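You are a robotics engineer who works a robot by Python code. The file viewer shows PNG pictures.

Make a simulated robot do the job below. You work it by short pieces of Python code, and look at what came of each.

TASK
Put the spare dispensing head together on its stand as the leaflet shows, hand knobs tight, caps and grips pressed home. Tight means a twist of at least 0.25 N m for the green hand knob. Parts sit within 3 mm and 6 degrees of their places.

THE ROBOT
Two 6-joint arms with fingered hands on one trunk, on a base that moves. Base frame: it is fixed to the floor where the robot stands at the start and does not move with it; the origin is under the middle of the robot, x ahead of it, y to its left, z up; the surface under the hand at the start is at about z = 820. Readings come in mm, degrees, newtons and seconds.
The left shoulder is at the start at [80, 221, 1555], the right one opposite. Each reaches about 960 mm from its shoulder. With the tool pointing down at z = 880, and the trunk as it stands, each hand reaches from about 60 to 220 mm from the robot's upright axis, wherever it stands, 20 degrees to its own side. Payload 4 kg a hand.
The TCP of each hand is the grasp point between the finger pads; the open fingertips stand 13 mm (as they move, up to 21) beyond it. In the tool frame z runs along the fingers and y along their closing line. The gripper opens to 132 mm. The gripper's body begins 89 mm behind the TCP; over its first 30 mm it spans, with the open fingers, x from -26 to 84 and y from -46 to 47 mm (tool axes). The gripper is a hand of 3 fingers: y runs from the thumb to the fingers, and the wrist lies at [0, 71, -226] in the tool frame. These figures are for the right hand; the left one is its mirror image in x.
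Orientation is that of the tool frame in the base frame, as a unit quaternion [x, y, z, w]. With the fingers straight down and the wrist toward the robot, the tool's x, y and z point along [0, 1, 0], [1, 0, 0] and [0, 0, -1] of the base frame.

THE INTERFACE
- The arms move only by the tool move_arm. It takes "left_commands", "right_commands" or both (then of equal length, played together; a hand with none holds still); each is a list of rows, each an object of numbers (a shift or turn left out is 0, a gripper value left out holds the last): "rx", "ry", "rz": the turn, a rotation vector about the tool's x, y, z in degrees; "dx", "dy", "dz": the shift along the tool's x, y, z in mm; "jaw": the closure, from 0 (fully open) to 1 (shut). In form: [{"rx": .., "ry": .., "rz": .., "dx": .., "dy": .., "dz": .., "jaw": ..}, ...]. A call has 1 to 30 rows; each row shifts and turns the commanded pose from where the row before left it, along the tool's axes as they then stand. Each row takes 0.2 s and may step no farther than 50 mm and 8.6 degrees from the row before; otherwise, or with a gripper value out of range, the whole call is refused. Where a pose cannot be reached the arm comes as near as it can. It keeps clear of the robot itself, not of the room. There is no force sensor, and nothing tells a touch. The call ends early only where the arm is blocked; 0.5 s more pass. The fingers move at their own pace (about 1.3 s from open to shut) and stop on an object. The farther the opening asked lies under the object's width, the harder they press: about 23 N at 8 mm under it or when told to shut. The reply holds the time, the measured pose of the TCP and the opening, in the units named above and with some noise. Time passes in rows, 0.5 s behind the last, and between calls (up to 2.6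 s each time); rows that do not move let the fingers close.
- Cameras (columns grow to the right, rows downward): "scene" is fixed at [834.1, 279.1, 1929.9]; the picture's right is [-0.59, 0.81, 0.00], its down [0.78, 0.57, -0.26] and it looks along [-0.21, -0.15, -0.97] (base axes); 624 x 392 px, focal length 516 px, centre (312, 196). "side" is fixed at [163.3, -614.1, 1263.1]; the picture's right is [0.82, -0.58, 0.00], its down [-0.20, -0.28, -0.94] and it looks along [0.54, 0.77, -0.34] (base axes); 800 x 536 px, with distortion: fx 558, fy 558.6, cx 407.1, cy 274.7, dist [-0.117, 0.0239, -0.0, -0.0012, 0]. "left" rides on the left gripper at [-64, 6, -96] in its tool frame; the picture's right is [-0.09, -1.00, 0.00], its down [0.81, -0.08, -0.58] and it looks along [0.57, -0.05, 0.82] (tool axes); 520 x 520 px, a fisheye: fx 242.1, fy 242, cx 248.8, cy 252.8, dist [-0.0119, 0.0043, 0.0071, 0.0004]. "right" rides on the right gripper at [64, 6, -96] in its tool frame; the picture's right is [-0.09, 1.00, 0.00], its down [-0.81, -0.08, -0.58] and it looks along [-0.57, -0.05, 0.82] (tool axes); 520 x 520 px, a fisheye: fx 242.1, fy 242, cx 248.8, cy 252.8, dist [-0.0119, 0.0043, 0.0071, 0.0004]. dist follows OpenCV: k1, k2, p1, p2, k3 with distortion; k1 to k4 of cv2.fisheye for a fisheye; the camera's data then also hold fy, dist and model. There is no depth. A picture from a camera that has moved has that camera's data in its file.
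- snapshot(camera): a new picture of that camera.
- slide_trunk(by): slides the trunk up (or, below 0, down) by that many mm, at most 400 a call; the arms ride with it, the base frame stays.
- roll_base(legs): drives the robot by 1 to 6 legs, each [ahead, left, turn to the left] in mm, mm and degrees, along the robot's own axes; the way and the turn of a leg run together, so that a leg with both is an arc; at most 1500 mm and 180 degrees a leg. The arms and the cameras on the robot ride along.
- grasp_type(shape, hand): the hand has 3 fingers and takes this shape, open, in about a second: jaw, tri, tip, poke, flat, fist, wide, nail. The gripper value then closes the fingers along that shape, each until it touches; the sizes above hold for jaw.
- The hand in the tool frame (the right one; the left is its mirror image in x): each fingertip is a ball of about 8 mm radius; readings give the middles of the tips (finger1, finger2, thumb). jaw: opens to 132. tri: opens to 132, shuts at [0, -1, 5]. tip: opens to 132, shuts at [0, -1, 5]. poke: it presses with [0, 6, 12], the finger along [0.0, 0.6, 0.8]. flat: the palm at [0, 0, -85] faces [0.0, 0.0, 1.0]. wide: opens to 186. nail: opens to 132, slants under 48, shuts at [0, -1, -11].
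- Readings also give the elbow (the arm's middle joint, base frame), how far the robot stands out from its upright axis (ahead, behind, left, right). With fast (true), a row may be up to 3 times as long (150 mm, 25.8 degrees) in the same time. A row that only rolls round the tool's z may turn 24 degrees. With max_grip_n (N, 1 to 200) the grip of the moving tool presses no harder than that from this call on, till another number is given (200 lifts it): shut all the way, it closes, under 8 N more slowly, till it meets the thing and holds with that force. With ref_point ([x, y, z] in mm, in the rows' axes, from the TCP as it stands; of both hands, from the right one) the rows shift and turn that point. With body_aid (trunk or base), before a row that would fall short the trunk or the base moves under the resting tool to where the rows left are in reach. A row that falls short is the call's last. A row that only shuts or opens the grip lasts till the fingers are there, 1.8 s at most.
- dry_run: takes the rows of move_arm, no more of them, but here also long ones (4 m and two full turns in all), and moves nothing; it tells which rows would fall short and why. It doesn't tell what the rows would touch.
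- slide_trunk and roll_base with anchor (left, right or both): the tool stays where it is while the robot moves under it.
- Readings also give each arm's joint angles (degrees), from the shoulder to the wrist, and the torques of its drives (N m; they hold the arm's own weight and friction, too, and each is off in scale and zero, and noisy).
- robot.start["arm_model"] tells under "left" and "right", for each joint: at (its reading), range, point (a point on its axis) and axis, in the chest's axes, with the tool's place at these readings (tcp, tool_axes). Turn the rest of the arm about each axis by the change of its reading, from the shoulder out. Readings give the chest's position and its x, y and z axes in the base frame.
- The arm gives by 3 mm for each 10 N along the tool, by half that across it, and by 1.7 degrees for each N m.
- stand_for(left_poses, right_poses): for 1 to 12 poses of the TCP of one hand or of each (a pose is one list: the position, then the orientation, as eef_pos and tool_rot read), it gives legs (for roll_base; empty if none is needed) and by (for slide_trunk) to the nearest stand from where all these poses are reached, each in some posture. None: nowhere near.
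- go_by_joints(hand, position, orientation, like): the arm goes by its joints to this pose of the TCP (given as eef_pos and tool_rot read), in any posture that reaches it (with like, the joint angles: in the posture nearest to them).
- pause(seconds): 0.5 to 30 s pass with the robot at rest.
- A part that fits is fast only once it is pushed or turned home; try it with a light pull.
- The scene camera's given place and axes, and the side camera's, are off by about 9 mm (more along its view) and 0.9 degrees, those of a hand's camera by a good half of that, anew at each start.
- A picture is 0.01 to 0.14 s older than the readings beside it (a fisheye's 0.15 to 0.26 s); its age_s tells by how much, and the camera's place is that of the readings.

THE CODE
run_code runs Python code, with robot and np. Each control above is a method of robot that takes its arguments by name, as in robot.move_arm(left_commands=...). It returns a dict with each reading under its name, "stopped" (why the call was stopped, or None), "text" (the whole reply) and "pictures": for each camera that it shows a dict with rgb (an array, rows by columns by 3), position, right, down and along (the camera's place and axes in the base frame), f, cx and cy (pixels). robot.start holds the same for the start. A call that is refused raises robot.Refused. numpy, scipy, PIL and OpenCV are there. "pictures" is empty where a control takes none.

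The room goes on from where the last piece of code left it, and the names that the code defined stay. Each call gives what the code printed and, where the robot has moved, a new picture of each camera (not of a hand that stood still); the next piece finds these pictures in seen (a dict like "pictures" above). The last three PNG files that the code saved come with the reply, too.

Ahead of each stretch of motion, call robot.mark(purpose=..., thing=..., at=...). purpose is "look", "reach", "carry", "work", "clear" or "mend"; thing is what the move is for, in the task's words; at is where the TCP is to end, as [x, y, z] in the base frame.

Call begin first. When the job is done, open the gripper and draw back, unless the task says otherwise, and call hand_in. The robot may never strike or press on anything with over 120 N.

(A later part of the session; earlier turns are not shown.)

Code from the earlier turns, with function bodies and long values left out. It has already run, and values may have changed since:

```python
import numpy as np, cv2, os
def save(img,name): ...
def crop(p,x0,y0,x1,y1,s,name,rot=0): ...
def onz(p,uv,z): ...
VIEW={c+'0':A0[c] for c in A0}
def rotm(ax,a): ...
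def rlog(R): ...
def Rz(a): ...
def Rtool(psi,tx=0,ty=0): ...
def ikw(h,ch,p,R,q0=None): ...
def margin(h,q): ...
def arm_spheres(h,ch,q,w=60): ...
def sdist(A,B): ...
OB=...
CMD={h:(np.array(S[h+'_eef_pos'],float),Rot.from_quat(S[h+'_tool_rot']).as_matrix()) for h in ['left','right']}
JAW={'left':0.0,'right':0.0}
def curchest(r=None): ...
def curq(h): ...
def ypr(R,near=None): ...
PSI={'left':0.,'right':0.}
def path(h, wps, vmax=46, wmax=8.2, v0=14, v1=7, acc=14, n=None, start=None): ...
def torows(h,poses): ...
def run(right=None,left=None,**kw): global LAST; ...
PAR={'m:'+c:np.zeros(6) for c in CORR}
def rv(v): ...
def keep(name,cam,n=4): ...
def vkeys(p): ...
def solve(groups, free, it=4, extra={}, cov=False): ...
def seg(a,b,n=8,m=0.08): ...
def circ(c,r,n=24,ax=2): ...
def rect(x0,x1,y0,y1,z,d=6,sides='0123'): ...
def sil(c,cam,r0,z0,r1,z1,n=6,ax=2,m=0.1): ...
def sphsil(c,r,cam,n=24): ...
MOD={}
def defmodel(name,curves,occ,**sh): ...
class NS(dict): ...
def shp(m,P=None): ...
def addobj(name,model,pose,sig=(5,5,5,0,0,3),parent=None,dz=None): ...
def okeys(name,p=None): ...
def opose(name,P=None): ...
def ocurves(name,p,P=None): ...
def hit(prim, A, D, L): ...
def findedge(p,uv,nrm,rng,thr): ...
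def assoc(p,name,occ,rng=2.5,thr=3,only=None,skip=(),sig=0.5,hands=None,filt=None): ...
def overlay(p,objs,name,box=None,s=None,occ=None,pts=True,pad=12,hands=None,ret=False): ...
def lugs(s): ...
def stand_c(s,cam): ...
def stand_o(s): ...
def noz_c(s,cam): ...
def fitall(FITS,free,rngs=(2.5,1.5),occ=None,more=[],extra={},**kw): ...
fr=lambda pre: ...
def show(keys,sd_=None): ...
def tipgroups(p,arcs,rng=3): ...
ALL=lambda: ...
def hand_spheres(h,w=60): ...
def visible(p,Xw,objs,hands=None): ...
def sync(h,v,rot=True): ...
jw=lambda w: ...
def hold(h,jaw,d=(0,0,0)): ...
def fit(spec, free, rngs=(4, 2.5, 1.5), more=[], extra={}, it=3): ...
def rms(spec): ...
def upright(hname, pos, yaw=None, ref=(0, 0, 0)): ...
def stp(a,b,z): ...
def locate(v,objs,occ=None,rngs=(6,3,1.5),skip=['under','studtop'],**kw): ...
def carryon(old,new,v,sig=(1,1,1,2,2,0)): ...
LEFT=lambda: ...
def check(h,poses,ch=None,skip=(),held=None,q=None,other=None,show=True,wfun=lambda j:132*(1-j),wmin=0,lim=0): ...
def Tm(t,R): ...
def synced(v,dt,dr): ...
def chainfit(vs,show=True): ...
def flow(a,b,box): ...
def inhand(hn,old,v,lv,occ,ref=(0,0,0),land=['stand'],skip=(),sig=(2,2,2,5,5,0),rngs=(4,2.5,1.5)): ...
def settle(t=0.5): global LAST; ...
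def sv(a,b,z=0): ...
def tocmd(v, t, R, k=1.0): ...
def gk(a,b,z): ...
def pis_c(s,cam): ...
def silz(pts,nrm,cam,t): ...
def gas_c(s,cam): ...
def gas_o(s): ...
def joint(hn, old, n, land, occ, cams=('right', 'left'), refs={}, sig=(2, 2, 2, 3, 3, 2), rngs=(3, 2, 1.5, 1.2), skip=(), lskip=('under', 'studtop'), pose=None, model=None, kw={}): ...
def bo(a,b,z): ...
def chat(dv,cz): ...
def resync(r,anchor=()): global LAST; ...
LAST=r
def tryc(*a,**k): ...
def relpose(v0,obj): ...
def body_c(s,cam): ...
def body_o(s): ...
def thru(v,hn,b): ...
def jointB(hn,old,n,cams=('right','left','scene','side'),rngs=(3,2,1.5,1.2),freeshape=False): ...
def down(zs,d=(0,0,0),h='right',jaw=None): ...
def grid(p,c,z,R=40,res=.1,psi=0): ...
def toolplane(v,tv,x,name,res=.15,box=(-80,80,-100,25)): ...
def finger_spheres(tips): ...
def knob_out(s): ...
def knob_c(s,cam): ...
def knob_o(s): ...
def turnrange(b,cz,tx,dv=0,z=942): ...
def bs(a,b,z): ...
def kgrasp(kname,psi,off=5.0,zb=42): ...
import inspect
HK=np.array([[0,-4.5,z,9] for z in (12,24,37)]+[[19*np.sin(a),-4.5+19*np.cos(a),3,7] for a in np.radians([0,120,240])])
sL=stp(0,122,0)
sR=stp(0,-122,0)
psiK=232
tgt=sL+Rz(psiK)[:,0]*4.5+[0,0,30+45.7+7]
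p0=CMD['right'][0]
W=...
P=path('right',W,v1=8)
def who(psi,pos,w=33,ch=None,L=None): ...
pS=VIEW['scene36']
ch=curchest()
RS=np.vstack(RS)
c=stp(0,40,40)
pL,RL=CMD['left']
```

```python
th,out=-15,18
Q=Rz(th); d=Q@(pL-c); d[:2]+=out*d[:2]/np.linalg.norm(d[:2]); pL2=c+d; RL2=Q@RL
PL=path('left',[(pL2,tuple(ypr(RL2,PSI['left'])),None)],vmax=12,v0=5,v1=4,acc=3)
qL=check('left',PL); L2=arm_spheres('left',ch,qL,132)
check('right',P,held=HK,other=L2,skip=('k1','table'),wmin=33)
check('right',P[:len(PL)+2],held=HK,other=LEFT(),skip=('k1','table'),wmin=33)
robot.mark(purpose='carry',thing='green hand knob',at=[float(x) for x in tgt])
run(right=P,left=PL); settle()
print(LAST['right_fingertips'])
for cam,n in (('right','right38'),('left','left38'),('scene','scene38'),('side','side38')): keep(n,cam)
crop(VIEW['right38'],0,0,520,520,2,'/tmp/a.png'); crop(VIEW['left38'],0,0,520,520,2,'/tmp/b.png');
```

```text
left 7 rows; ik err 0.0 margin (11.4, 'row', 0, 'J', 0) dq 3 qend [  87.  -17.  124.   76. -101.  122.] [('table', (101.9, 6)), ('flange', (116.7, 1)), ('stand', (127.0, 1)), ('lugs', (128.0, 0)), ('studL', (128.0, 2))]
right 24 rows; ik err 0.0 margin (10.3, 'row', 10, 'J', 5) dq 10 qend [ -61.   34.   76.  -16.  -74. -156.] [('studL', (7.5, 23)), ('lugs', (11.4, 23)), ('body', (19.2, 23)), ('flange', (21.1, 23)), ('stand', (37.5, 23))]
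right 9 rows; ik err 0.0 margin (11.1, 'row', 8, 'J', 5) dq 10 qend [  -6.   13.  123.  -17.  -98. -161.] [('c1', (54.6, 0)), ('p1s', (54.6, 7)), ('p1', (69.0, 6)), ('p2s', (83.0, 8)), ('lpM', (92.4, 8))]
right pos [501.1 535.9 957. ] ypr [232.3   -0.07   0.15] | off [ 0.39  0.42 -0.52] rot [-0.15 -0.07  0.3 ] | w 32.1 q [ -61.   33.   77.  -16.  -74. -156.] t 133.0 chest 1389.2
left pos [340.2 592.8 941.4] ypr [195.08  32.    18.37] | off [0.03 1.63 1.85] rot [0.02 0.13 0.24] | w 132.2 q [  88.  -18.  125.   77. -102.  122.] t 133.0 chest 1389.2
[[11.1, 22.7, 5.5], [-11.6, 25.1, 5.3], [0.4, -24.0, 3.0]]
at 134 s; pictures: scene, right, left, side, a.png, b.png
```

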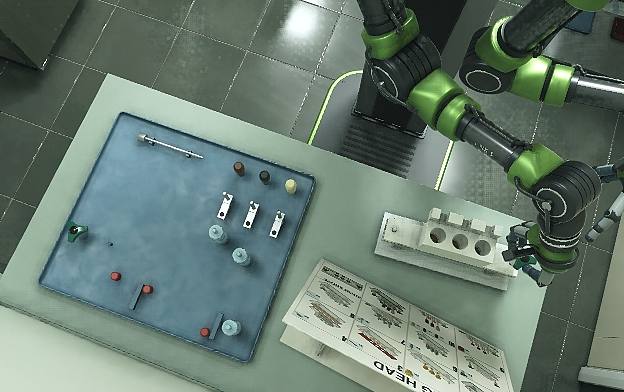

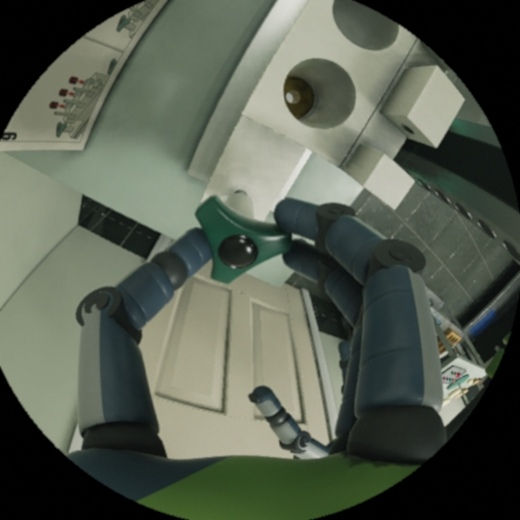

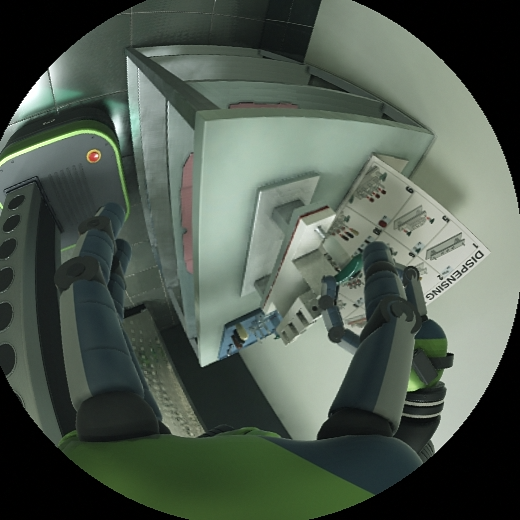

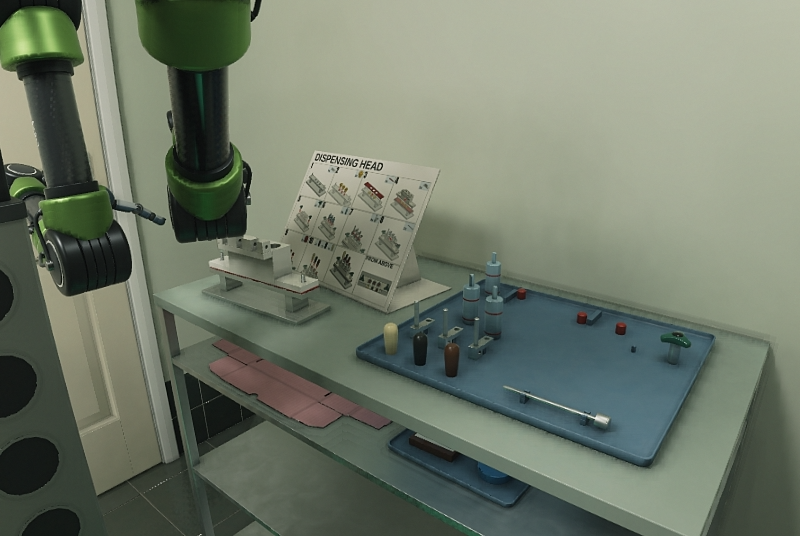

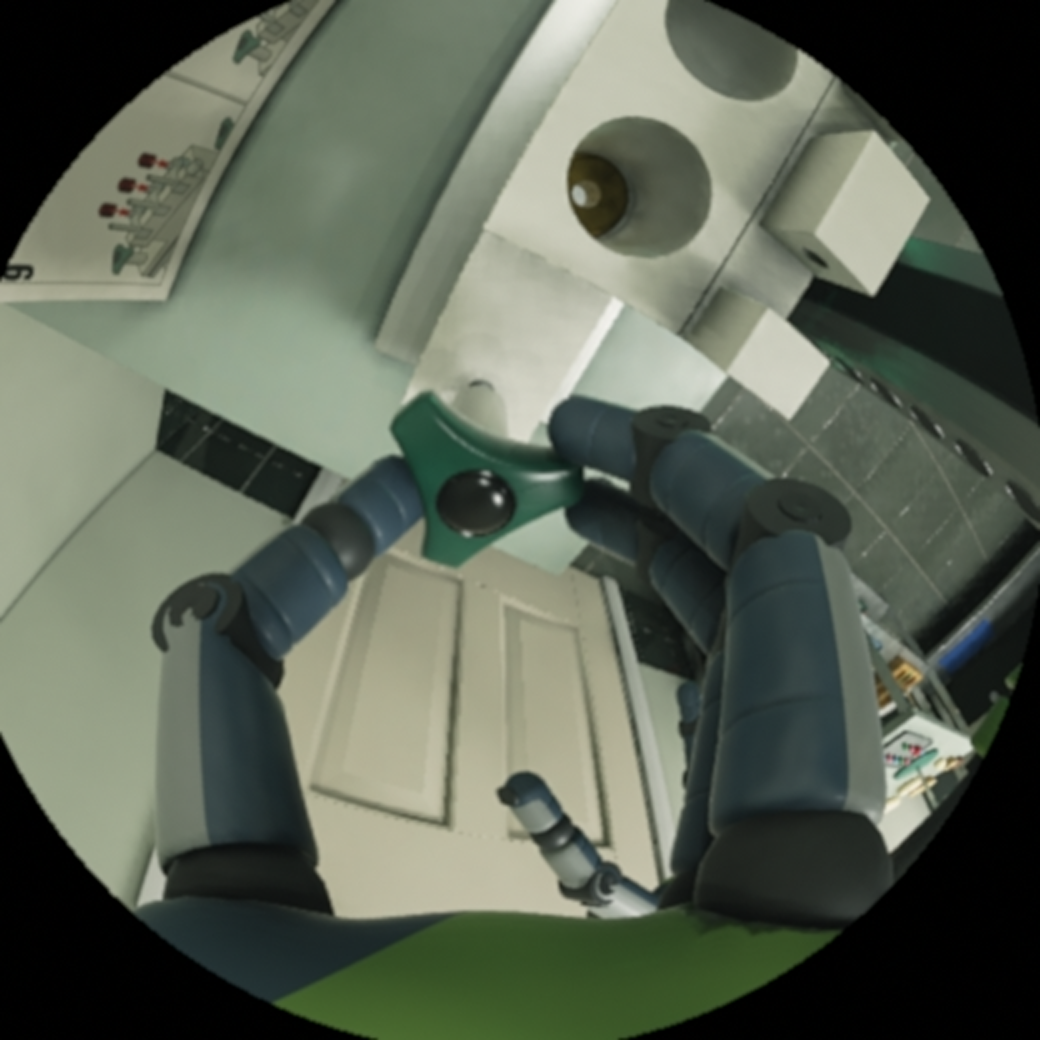

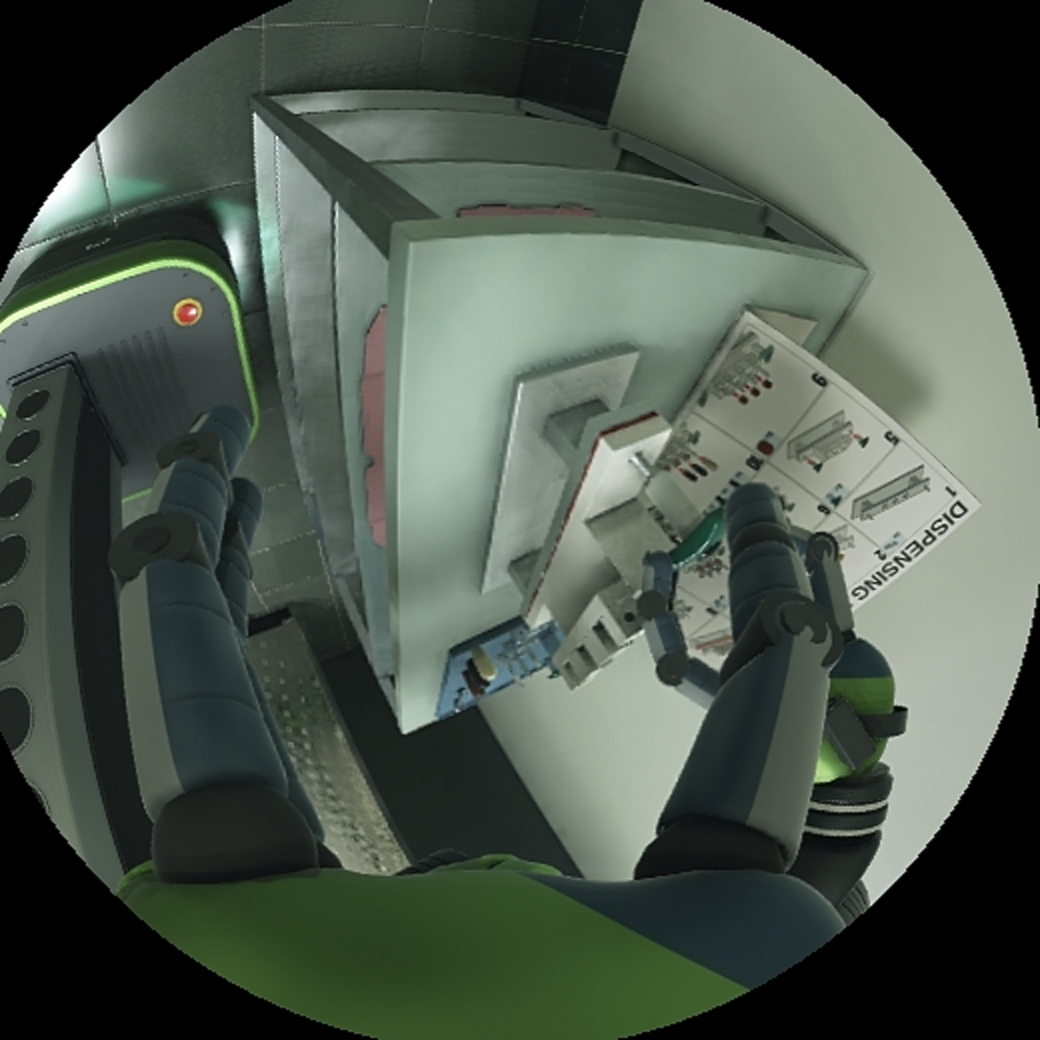

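```python
sp=joint('hk38','hk','38',['stand','B'],['stand','B'],refs={'top':(0,0,45)},sig=(1.5,1.5,1,2,2,3))
crop(VIEW['left38'],290,190,390,300,9,'/tmp/a.png')
overlay(VIEW['left38'],['hk38','stand','B'],'/tmp/b.png',box=(290,190,390,300),hands=[VIEW['left38'],VIEW['right38']])
overlay(VIEW['right38'],['hk38','stand','B'],'/tmp/c.png',box=(180,160,310,300))
```

```text
o:hk38 [  -4.86    1.06  -45.84   -1.48    0.49 -120.49] [0.13 0.19 0.17 0.2  0.21 0.26]
{('right38', 'stand'): (18, 0.13), ('right38', 'B'): (130, 0.45), ('right38', 'hk38'): (70, 0.48), ('left38', 'stand'): (75, 0.38), ('left38', 'B'): (195, 0.45), ('left38', 'hk38'): (62, 0.46)}
right38 -cmd [ 0.3  -0.4  -1.49] [-0.36 -0.09  0.43]
hk38 tilt [-1.46  0.8 ] yaw 92.11 {'origin': array([  0.98, 120.55,  35.36]), 'top': array([ -0.17, 121.18,  80.35])}
/tmp/b.png left38 box [290, 190, 390, 300] s 10
/tmp/c.png right38 box [180, 160, 310, 300] s 7
at 134 s; pictures: a.png, b.png, c.png
```

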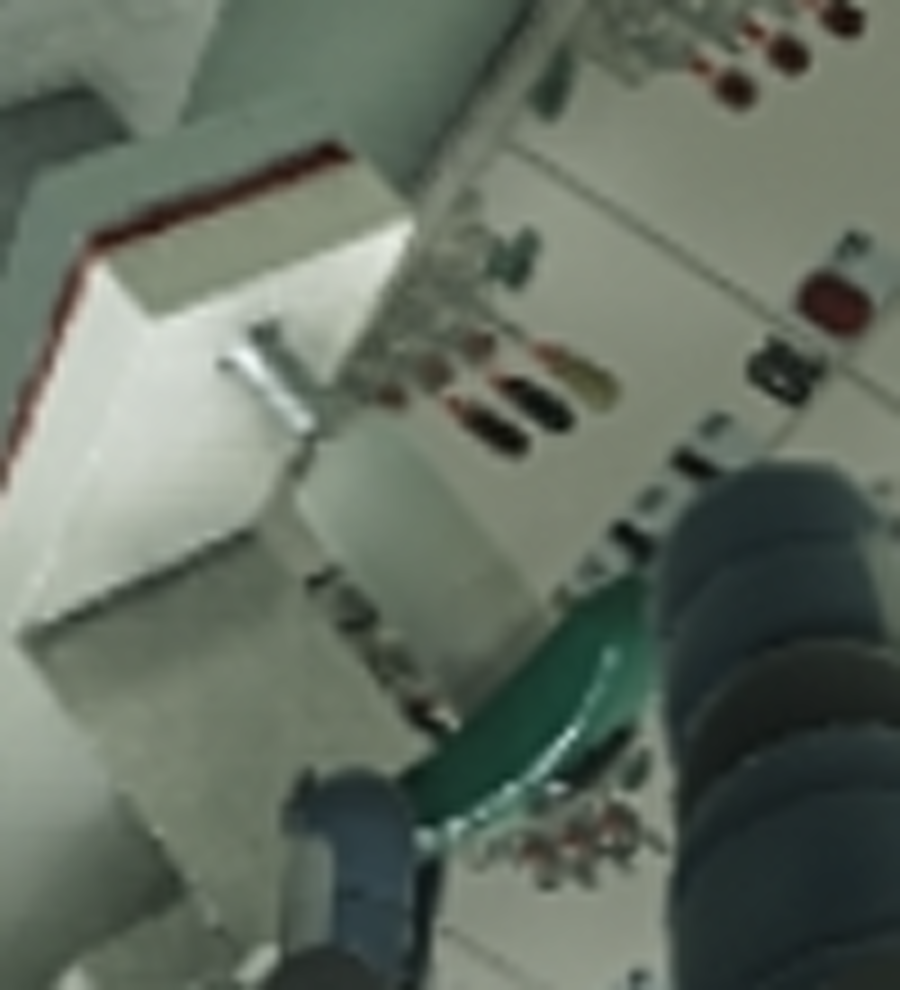

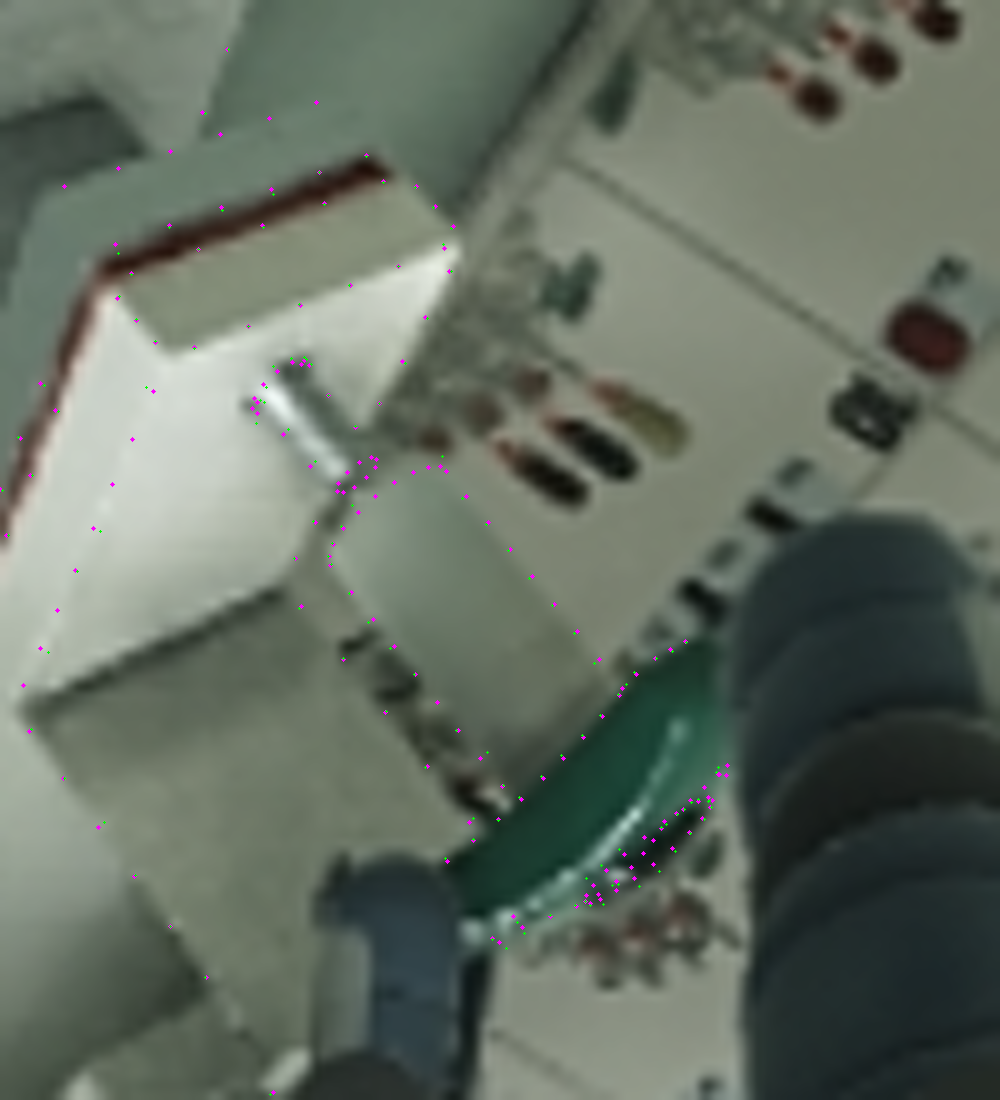

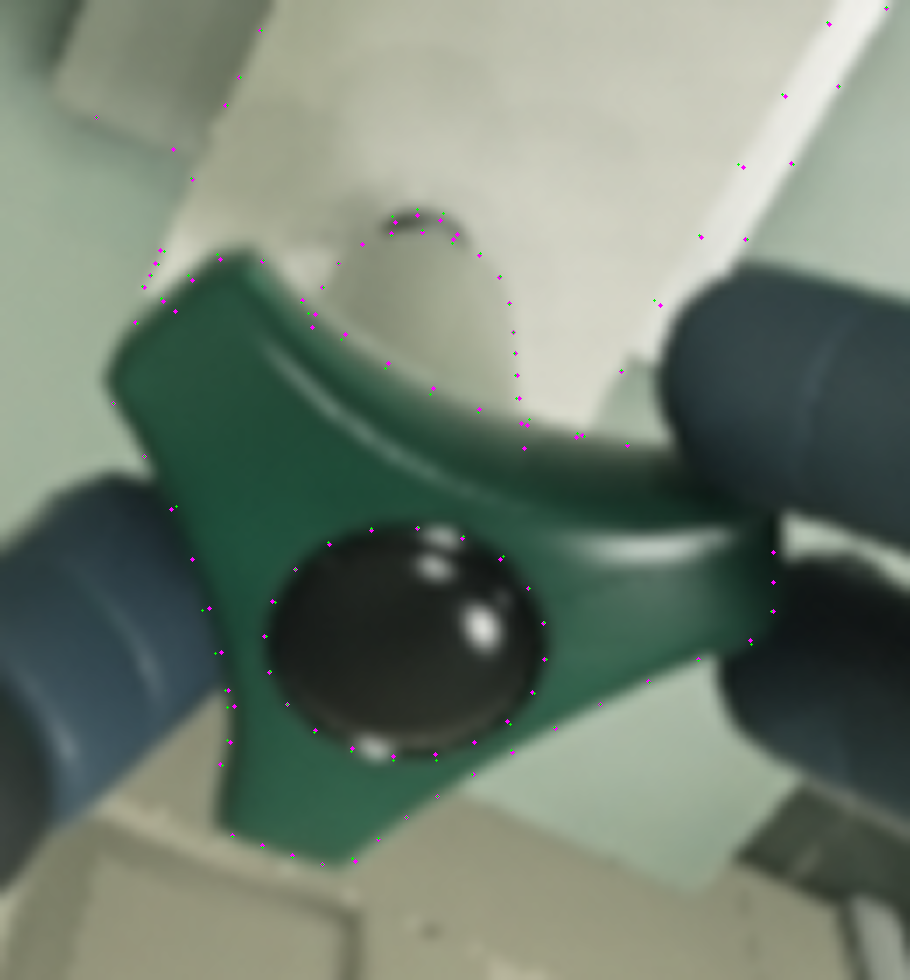

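```python
print([k for k in LAST.keys()])
tq0=np.array(LAST['right_torques']) if 'right_torques' in LAST else None
t,R=upright('hk38',stp(0,122,32.5)); pc,o=tocmd('right38',t,R); print(pc,o,CMD['right'][0])
P=path('right',[(pc,tuple(o),None)],vmax=3,v0=2,v1=1.5,acc=2)
P+=[(pc+[0,0,-z],P[-1][1],P[-1][2],P[-1][3]) for z in (0.3,2,4,6,8.3,10.5)]
check('right',P,other=LEFT(),wmin=33)
robot.mark(purpose='carry',thing='green hand knob',at=[float(x) for x in P[-1][0]])
TQ=lambda h='right':np.array(LAST[[k for k in LAST if h in k and 'torq' in k][0]])
a=TQ(); run(right=P); settle(); print(a,TQ(),TQ()-a)
print(LAST['right_fingertips'])
for cam,n in (('right','right39'),('left','left39')): keep(n,cam)
sp=joint('hk39','hk38','39',['stand','B'],['stand','B'],refs={'top':(0,0,45)},sig=(1.5,1.5,2,2,2,3))
overlay(VIEW['left39'],['hk39','stand','B'],'/tmp/b.png',box=(290,190,390,300),hands=[VIEW['left39'],VIEW['right39']])
```

```text
['stopped', 'text', 'time', 'left_eef_pos', 'left_tool_rot', 'left_width', 'left_shape', 'left_fingertips', 'left_joint angles', 'left_joint torques', 'left_elbow', 'right_eef_pos', 'right_tool_rot', 'right_width', 'right_shape', 'right_fingertips', 'right_joint angles', 'right_joint torques', 'right_elbow', 'trunk travel left (down, up)', 'robot x, y, heading', 'stands out', 'chest position', 'chest axes', 'pictures']
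[500.62 536.3  954.74] [232.    -0.81  -1.46] [500.71 535.48 957.52]
right 8 rows; ik err 0.0 margin (15.6, 'row', 0, 'J', 5) dq 1 qend [ -60.   33.   75.  -14.  -72. -156.] [('lugs', (9.2, 7)), ('body', (14.8, 7)), ('studL', (30.4, 7)), ('flange', (40.3, 7)), ('stand', (56.7, 7))]
right pos [499.1 537.6 942.1] ypr [232.19  -0.7   -1.34] | off [-1.52  1.3  -2.14] rot [ 0.01 -0.17  0.19] | w 31.9 q [ -61.   33.   76.  -15.  -72. -156.] t 135.7 chest 1389.2
[ 1.41 19.76 -0.25  9.91 -0.25  0.53  0.11] [ 1.01 19.48 -0.62 10.12 -0.2   0.54  0.17] [-0.4  -0.28 -0.37  0.21  0.05  0.01  0.06]
[[11.1, 22.7, 5.5], [-11.6, 25.1, 5.3], [0.4, -24.0, 3.0]]
o:hk39 [  -5.      1.55  -45.63   -1.88    0.73 -120.42] [0.19 0.25 0.16 0.29 0.25 0.27]
{('right39', 'stand'): (18, 0.14), ('right39', 'B'): (123, 0.45), ('right39', 'hk39'): (64, 0.48), ('left39', 'stand'): (72, 0.39), ('left39', 'B'): (186, 0.4), ('left39', 'hk39'): (74, 0.49)}
right39 -cmd [-0.28 -0.31 -2.19] [-0.18 -0.23  0.42]
hk39 tilt [-0.59  0.12] yaw 92.17 {'origin': array([  0.02, 122.03,  21.51]), 'top': array([ -0.45, 122.12,  66.51])}
/tmp/b.png left39 box [290, 190, 390, 300] s 10
at 136 s; pictures: scene, right, side, b.png
```

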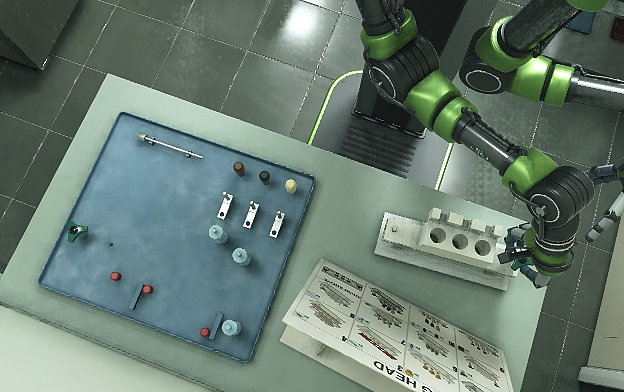

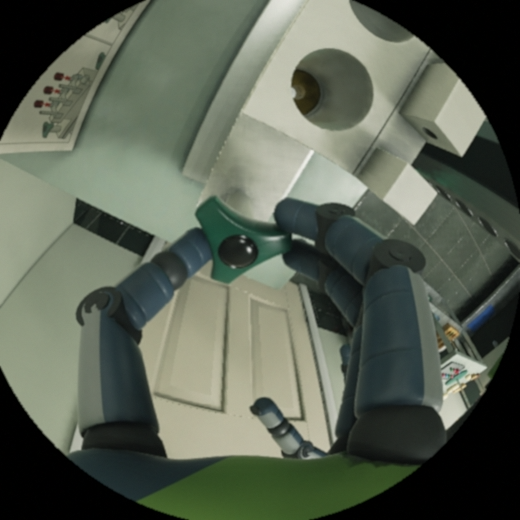

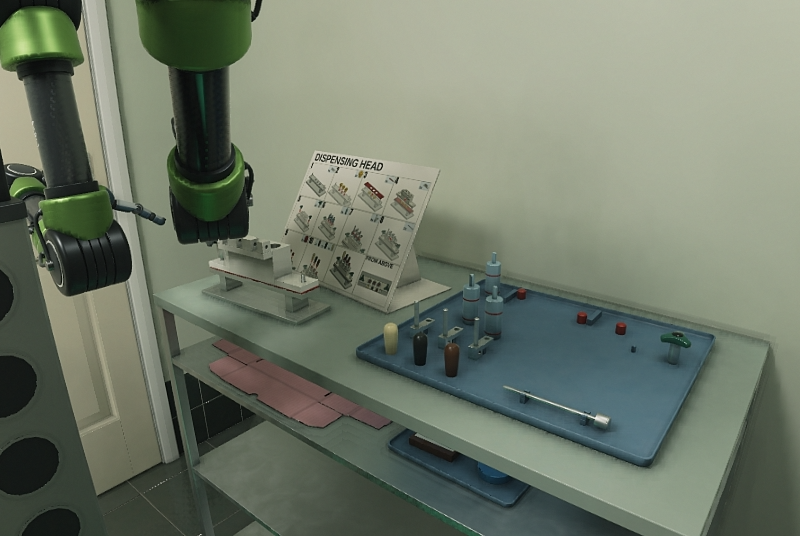

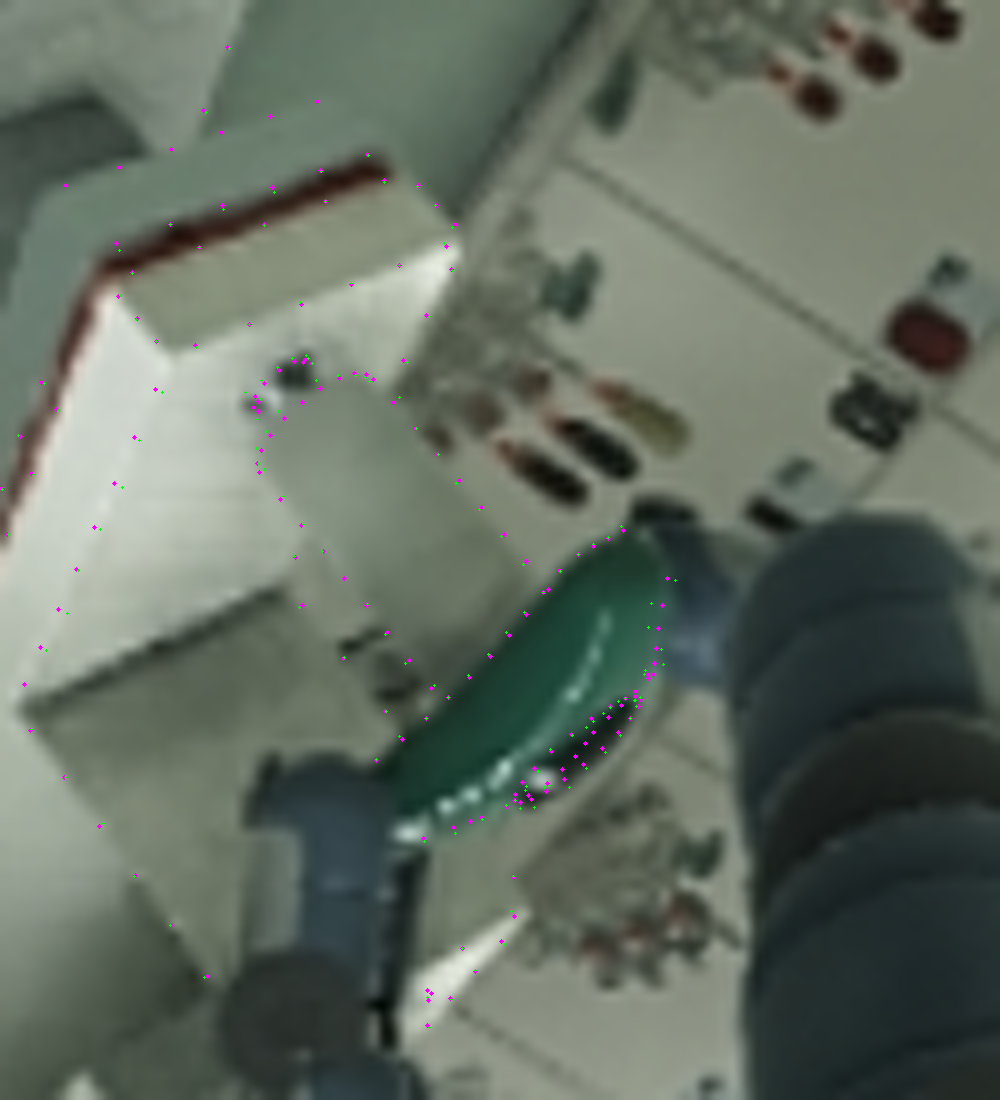

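```python
P=down([-1.5,-3,-4.2]) if False else [(CMD['right'][0]+[0,0,-z],CMD['right'][1],JAW['right'],PSI['right']) for z in (1.5,3,4.2)]
robot.mark(purpose='carry',thing='green hand knob',at=[float(x) for x in P[-1][0]])
a=TQ(); run(right=P); settle(); print(a,TQ(),TQ()-a)
print(LAST['right_fingertips'])
for cam,n in (('right','right40'),('left','left40')): keep(n,cam)
sp=joint('hk40','hk39','40',['stand','B'],['stand','B'],refs={'top':(0,0,45)},sig=(1.5,1.5,2,2,2,3))
overlay(VIEW['left40'],['hk40','stand','B'],'/tmp/b.png',box=(290,190,390,300),hands=[VIEW['left40'],VIEW['right40']])
```

```text
right pos [500.7 536.3 939.5] ypr [232.19  -0.81  -1.3 ] | off [ 0.08 -0.   -0.54] rot [-0.09 -0.13  0.19] | w 32.1 q [ -61.   33.   75.  -15.  -72. -156.] t 137.1 chest 1389.3
[ 1.01 19.48 -0.62 10.12 -0.2   0.54  0.17] [-0.19 17.57 -0.75  8.25  0.41  0.55  0.36] [-1.2  -1.91 -0.13 -1.87  0.61  0.01  0.19]
[[11.1, 22.7, 5.5], [-11.6, 25.1, 5.3], [0.4, -24.0, 3.0]]
o:hk40 [  -4.6     1.51  -45.59   -1.47    0.88 -120.37] [0.19 0.24 0.16 0.28 0.25 0.28]
{('right40', 'stand'): (17, 0.15), ('right40', 'B'): (108, 0.43), ('right40', 'hk40'): (66, 0.53), ('left40', 'stand'): (71, 0.35), ('left40', 'B'): (195, 0.43), ('left40', 'hk40'): (70, 0.55)}
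right40 -cmd [ 0.18 -0.16 -0.36] [-0.16 -0.21  0.42]
hk40 tilt [-0.18  0.26] yaw 92.22 {'origin': array([  0.12, 121.85,  19.18]), 'top': array([ -0.01, 122.05,  64.18])}
/tmp/b.png left40 box [290, 190, 390, 300] s 10
at 138 s; pictures: scene, side, b.png
```

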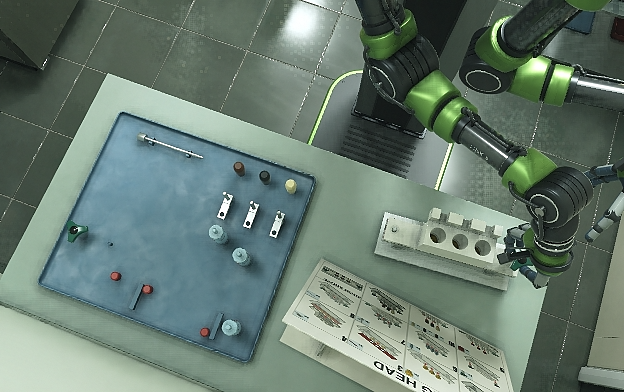

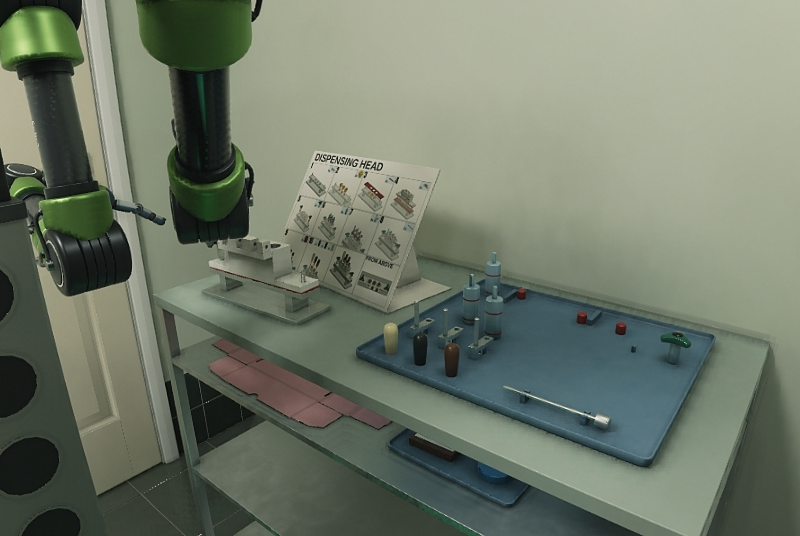

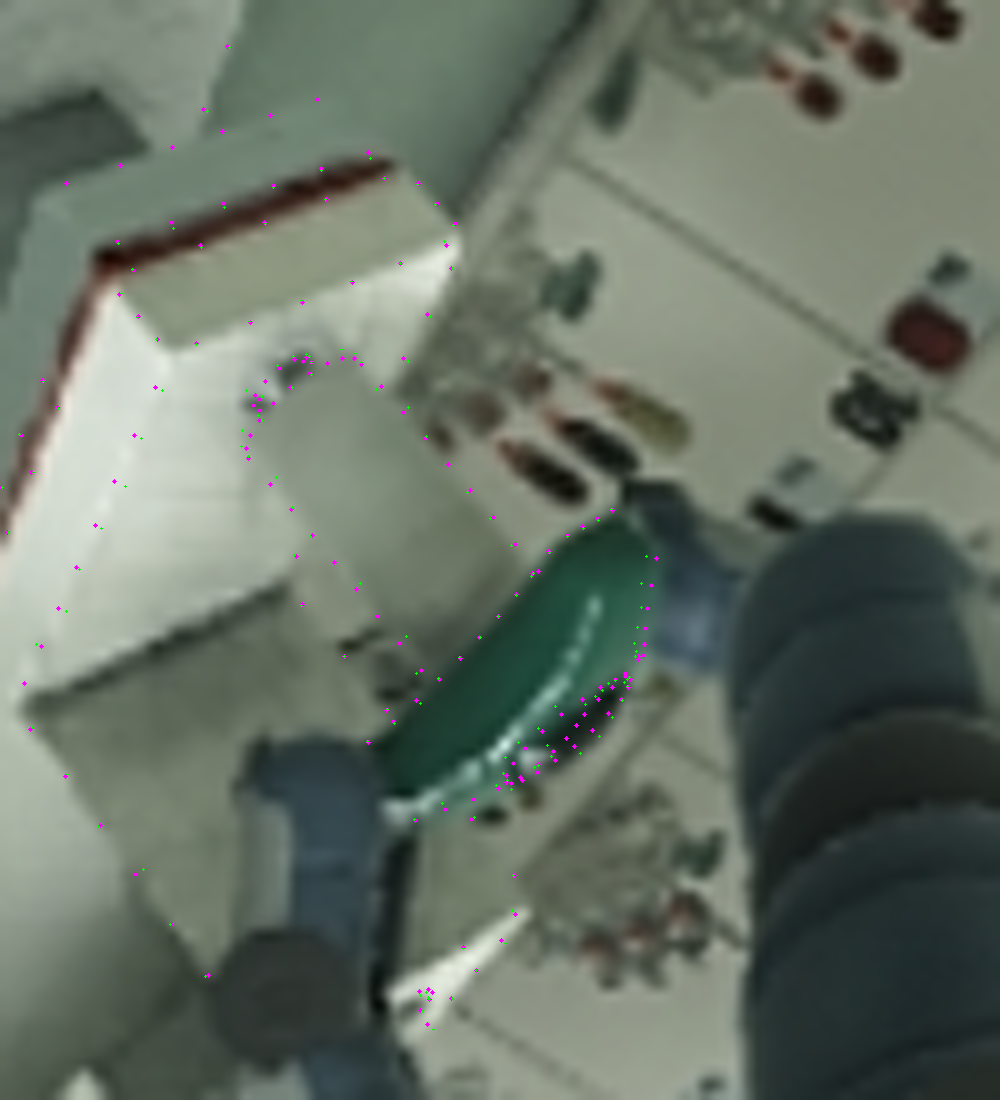

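```python
def turn(axis,dpsi,dz=0,step=8.4,h='right',start=None,ease=True,jaw=None):
    p0,R0,j0,ps0=start or (CMD[h][0],CMD[h][1],JAW[h],PSI[h]); ax=np.r_[axis[:2],0]
    n=int(np.ceil(abs(dpsi)/step+(0.9 if ease else 0))); w=np.ones(n)
    if ease and n>2: w[0]=w[-1]=0.55
    s=np.cumsum(w)/w.sum()
    return [(ax+Rz(dpsi*x)@(p0-ax)+[0,0,dz*x],Rz(dpsi*x)@R0,j0 if jaw is None else jaw,ps0+dpsi*x) for x in s]
AXL=sL-[0.15,-0.15,0]
P=turn(AXL,-104,-0.4)
check('right',P,other=LEFT(),wmin=33)
robot.mark(purpose='work',thing='green hand knob',at=[float(x) for x in P[-1][0]])
a=TQ(); run(right=P); settle(); print(a,TQ(),TQ()-a)
print(LAST['right_fingertips'])
for cam,n in (('right','right41'),('left','left41')): keep(n,cam)
sp=joint('hk41','hk40','41',['stand','B'],['stand','B'],refs={'top':(0,0,45)},sig=(1.5,1.5,2,2,2,3))
overlay(VIEW['left41'],['hk41','stand','B'],'/tmp/b.png',box=(290,190,390,300),hands=[VIEW['left41'],VIEW['right41']])
```

```text
right 14 rows; ik err 0.0 margin (6.6, 'row', 12, 'J', 4) dq 9 qend [ -63.   61.   23.  -31. -108.  -52.] [('lugs', (10.9, 0)), ('body', (16.5, 0)), ('studL', (26.5, 13)), ('flange', (35.7, 11)), ('other', (49.6, 9))]
right pos [499.9 542.7 938.8] ypr [128.07  -0.78  -1.6 ] | off [-1.3   0.2  -0.84] rot [ 0.07 -0.13  0.06] | w 31.4 q [ -64.   59.   27.  -32. -110.  -53.] t 140.8 chest 1389.2
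[-0.19 17.57 -0.75  8.25  0.41  0.55  0.36] [ 1.28 23.42  0.06  8.92 -0.07  0.41  0.31] [ 1.47  5.85  0.81  0.67 -0.48 -0.14 -0.05]
[[11.7, 21.1, 4.7], [-12.3, 24.3, 5.3], [0.4, -24.0, 3.0]]
o:hk41 [  -4.84    1.13  -45.87   -1.49    0.58 -120.08] [0.21 0.21 0.18 0.27 0.27 0.29]
{('right41', 'stand'): (26, 0.59), ('right41', 'B'): (142, 0.34), ('right41', 'hk41'): (64, 0.52), ('left41', 'stand'): (71, 0.35), ('left41', 'B'): (229, 0.43), ('left41', 'hk41'): (42, 0.5)}
right41 -cmd [-0.22 -0.08  0.53] [0.02 0.   0.08]
hk41 tilt [-0.26  0.09] yaw -11.83 {'origin': array([  0.15, 122.09,  19.4 ]), 'top': array([ -0.05, 122.16,  64.4 ])}
/tmp/b.png left41 box [290, 190, 390, 300] s 10
at 141 s; pictures: scene, right, side, b.png
```

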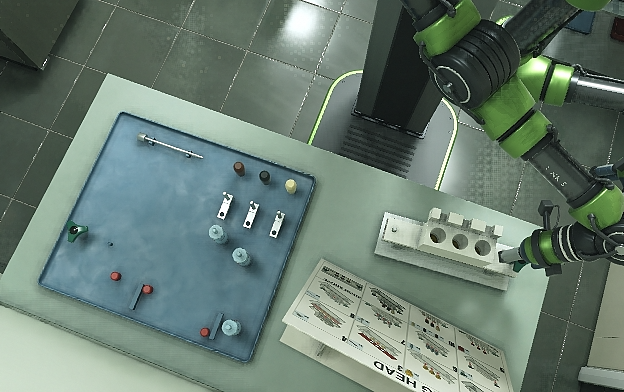

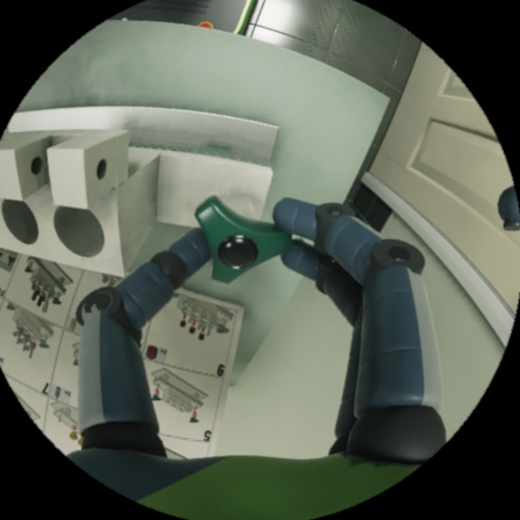

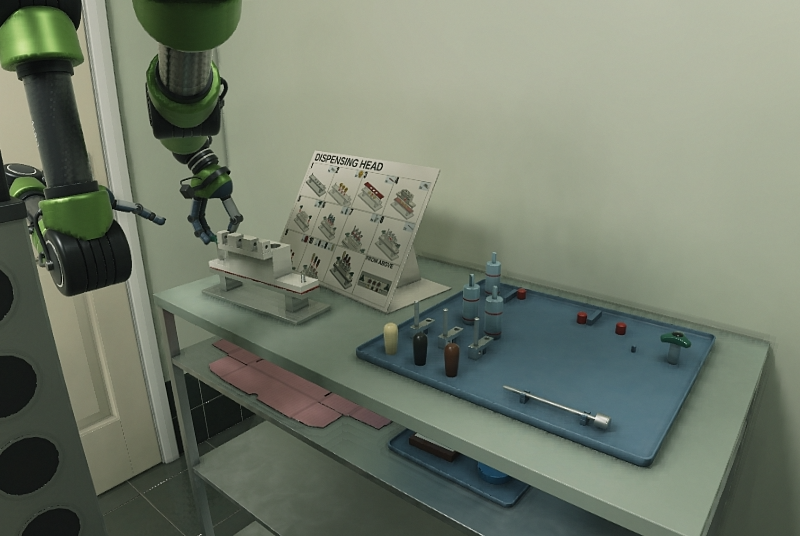

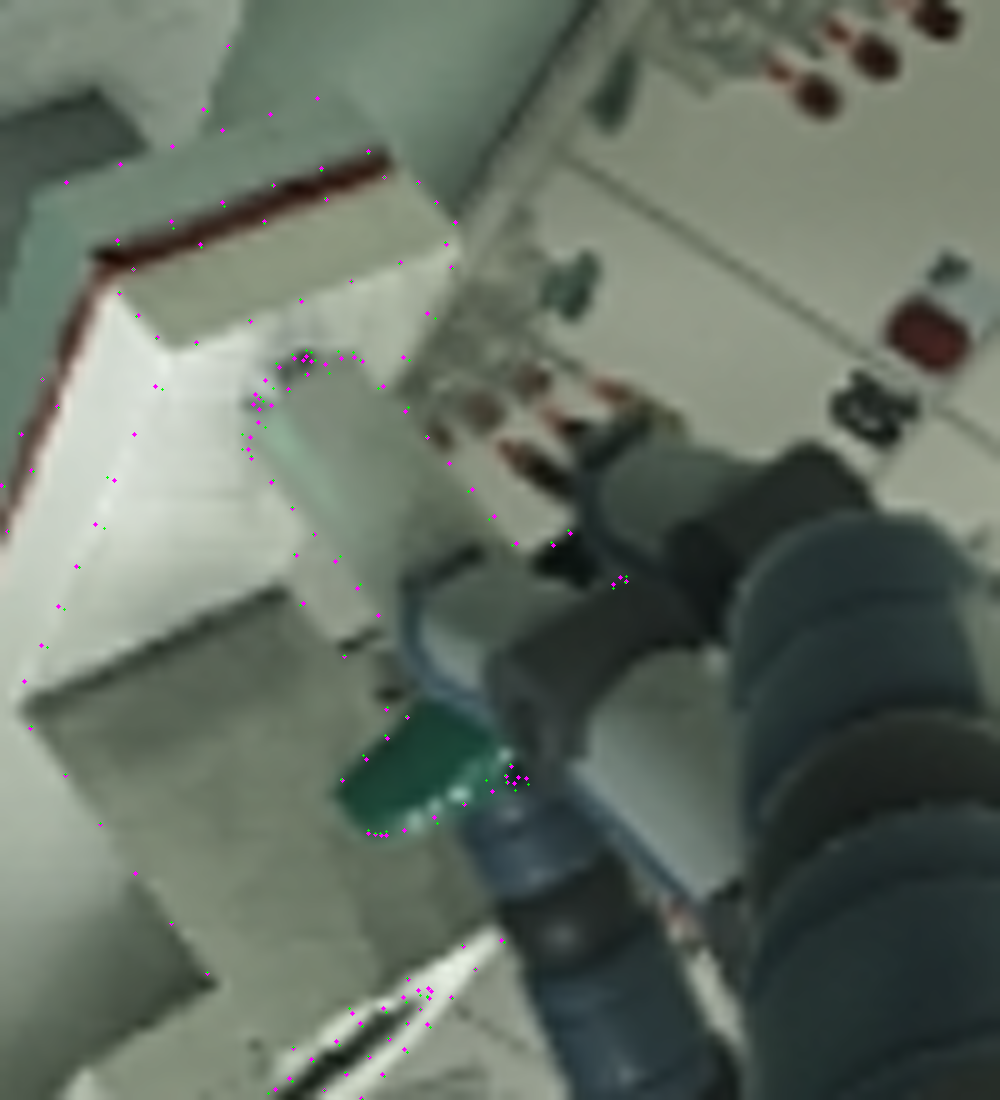

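```python
keep('left41b','left',12)
ims=[]
for n in ('left39','left40','left41b'):
    im=VIEW[n]['rgb'][215:255,305:345].astype(np.float32)
    im=np.clip((im-90)*2.0,0,255).astype(np.uint8)
    ims.append(cv2.resize(im,None,fx=12,fy=12,interpolation=cv2.INTER_CUBIC))
save(np.hstack(ims),'/tmp/a.png')
print(dict(zip(MOD['knob'][2],PAR['s:knob'])))
```

```text
{'R': np.float64(24.614479489083443), 'w': np.float64(5.568058189847672), 'r0': np.float64(12.126830732621595), 'z0': np.float64(38.419393313298194), 'z1': np.float64(44.62109810266564), 'k': np.float64(0.3203708678256068), 'zc': np.float64(50.00776776304888), 'rc': np.float64(9.029419425117261), 'hr': np.float64(8.744013963777158)}
at 141 s; pictures: a.png
```

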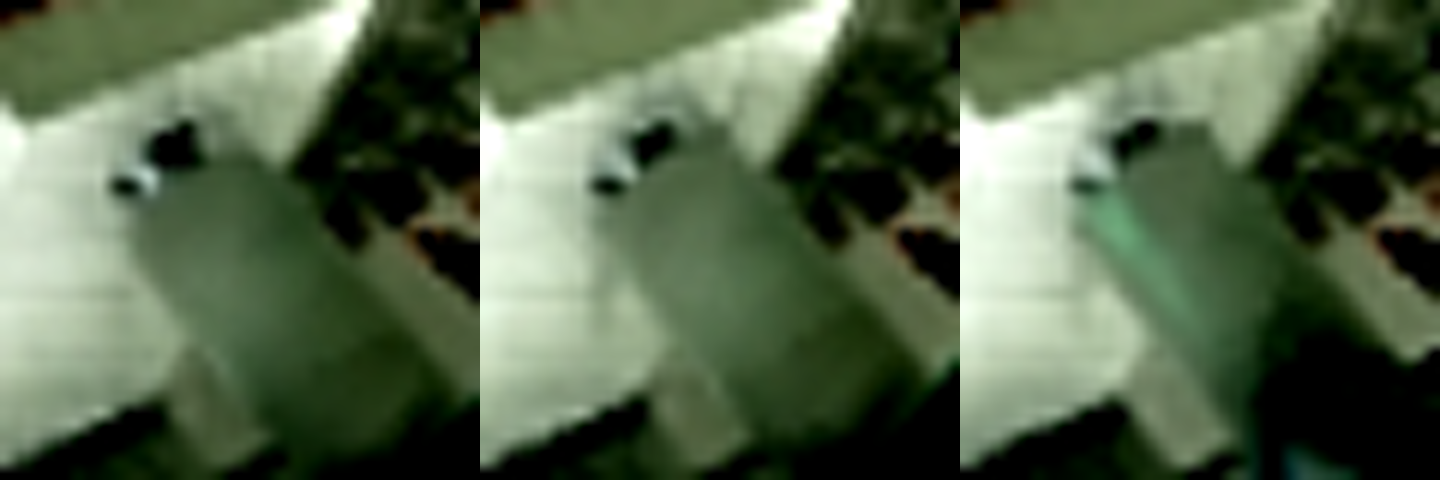

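```python
def roll(p,R,ps,dpsi,jaw,step=20):
    n=int(np.ceil(abs(dpsi)/step+0.9)); w=np.ones(n); w[0]=w[-1]=0.55; s=np.cumsum(w)/w.sum()
    return [(p.copy(),R@rotm([0,0,1],-np.radians(dpsi*x)),jaw,ps+dpsi*x) for x in s]
def regrip(ax,z,psi1,w=57,wc=15):
    ps=PSI['right']; p=np.r_[ax[:2],z]; R=Rtool(ps); j=jw(w)
    P=hold('right',j)
    if np.linalg.norm(p-CMD['right'][0])>0.05 or np.abs(R-CMD['right'][1]).max()>1e-4: P+=[(p,R,j,ps)]
    P+=roll(p,R,ps,psi1-ps,j,22)
    return P
z=CMD['right'][0][2]; print(z)
for ps1 in (228,232,236):
    P=regrip(AXL,z,ps1); tryc('right',P,other=LEFT(),wmin=33)
print(torows('right',P))
```

```text
939.6365634384279
right 8 rows; ik err 0.1 margin (-51.0, 'row', 7, 'J', 2) dq 19 qend [-61.  92. -49. -70. -19. -88.] [('body', (5.7, 1)), ('lugs', (8.8, 7)), ('studL', (33.5, 0)), ('flange', (35.5, 0)), ('stand', (51.9, 0))]
  !! path not clear
right 8 rows; ik err 0.1 margin (-51.7, 'row', 7, 'J', 2) dq 20 qend [-61.  92. -50. -72. -16. -90.] [('body', (5.7, 1)), ('lugs', (6.1, 7)), ('studL', (33.5, 0)), ('flange', (35.5, 0)), ('stand', (51.9, 0))]
  !! path not clear
right 8 rows; ik err 0.1 margin (-52.2, 'row', 7, 'J', 2) dq 20 qend [-60.  92. -50. -73. -13. -93.] [('lugs', (3.5, 7)), ('body', (5.7, 1)), ('studL', (33.5, 0)), ('flange', (35.5, 0)), ('stand', (51.9, 0))]
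  !! path not clear
[{'dx': 0.0, 'dy': 0.0, 'dz': 0.0, 'rx': 0.0, 'ry': 0.0, 'rz': 0.0, 'jaw': 0.5681818181818181}, {'dx': 0.3668561612205078, 'dy': -3.933900677744741, 'dz': -0.06511527060324578, 'rx': 0.8122598326512248, 'ry': 1.4567746218466433, 'rz': 1.4938914028553392e-14, 'jaw': 0.5681818181818181}, {'dx': 0.0, 'dy': 0.0, 'dz': 0.0, 'rx': 0.0, 'ry': 0.0, 'rz': -11.647058823529415, 'jaw': 0.5681818181818181}, {'dx': 0.0, 'dy': 0.0, 'dz': 0.0, 'rx': 0.0, 'ry': 0.0, 'rz': -21.176470588235293, 'jaw': 0.5681818181818181}, {'dx': 0.0, 'dy': 0.0, 'dz': 0.0, 'rx': 0.0, 'ry': 0.0, 'rz': -21.1764705882353, 'jaw': 0.5681818181818181}, {'dx': 0.0, 'dy': 0.0, 'dz': 0.0, 'rx': 0.0, 'ry': 0.0, 'rz': -21.176470588235297, 'jaw': 0.5681818181818181}, {'dx': 0.0, 'dy': 0.0, 'dz': 0.0, 'rx': 0.0, 'ry': 0.0, 'rz': -21.1764705882353, 'jaw': 0.5681818181818181}, {'dx': 0.0, 'dy': 0.0, 'dz': 0.0, 'rx': 0.0, 'ry': 0.0, 'rz': -11.647058823529404, 'jaw': 0.5681818181818181}]
at 141 s; pictures: none, as the robot has not moved
```

```python
def fine(P,h='right',k=3):
    out=[]; p0,R0=CMD[h]; j0=JAW[h]; s0=PSI[h]
    for p,R,j,s in P:
        w=rlog(R0.T@R); a=np.linalg.norm(w); m=max(1,int(np.ceil(np.degrees(a)/8)))
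        for x in np.arange(1,m+1)/m: out.append((p0+(p-p0)*x,R0@(rotm(w/a,a*x) if a>1e-9 else np.eye(3)),j,s0+(s-s0)*x))
        p0,R0,j0,s0=p,R,j,s
    return out
def checkf(P,**kw):
    F=fine(P); q=None
    for i in range(0,len(F),30): q=check('right',F[i:i+30],q=q,**kw)
    return q
P=regrip(AXL,z,231); P+=[(P[-1][0],P[-1][1],jw(15),P[-1][3])]
P2=roll(P[-1][0],P[-1][1],231,-103,jw(15),15)
P2=[(p+[0,0,-0.0],R,j,s) for p,R,j,s in P2]
checkf(P+P2,other=LEFT(),wmin=33)
print(robot.dry_run(right_commands=torows('right',P+P2))['text'])
```

```text
right 30 rows; ik err 0.1 margin (-51.5, 'row', 18, 'J', 2) dq 13 qend [-64.  79. -17. -38. -80. -58.] [('body', (5.7, 1)), ('lugs', (6.7, 17)), ('studL', (28.6, 18)), ('flange', (35.5, 0)), ('stand', (51.9, 0))]
Traceback (most recent call last):
  File "code87", line 15, in <module>
    checkf(P+P2,other=LEFT(),wmin=33)
    ~~~~~~^^^^^^^^^^^^^^^^^^^^^^^^^^^
  File "code87", line 10, in checkf
    for i in range(0,len(F),30): q=check('right',F[i:i+30],q=q,**kw)
                                   ~~~~~^^^^^^^^^^^^^^^^^^^^^^^^^^^^
  File "code31", line 16, in check
    assert ee<1 and mm[0]>1.5 and bs[0][1][0]>lim and len(poses)<=30, 'path not clear'
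           ^^^^^^^^^^^^^^^^^^^^^^^^^^^^^^^^^^^^^^^^^^^^^^^^^^^^^^^^^
AssertionError: path not clear
at 141 s; pictures: none, as the robot has not moved
```

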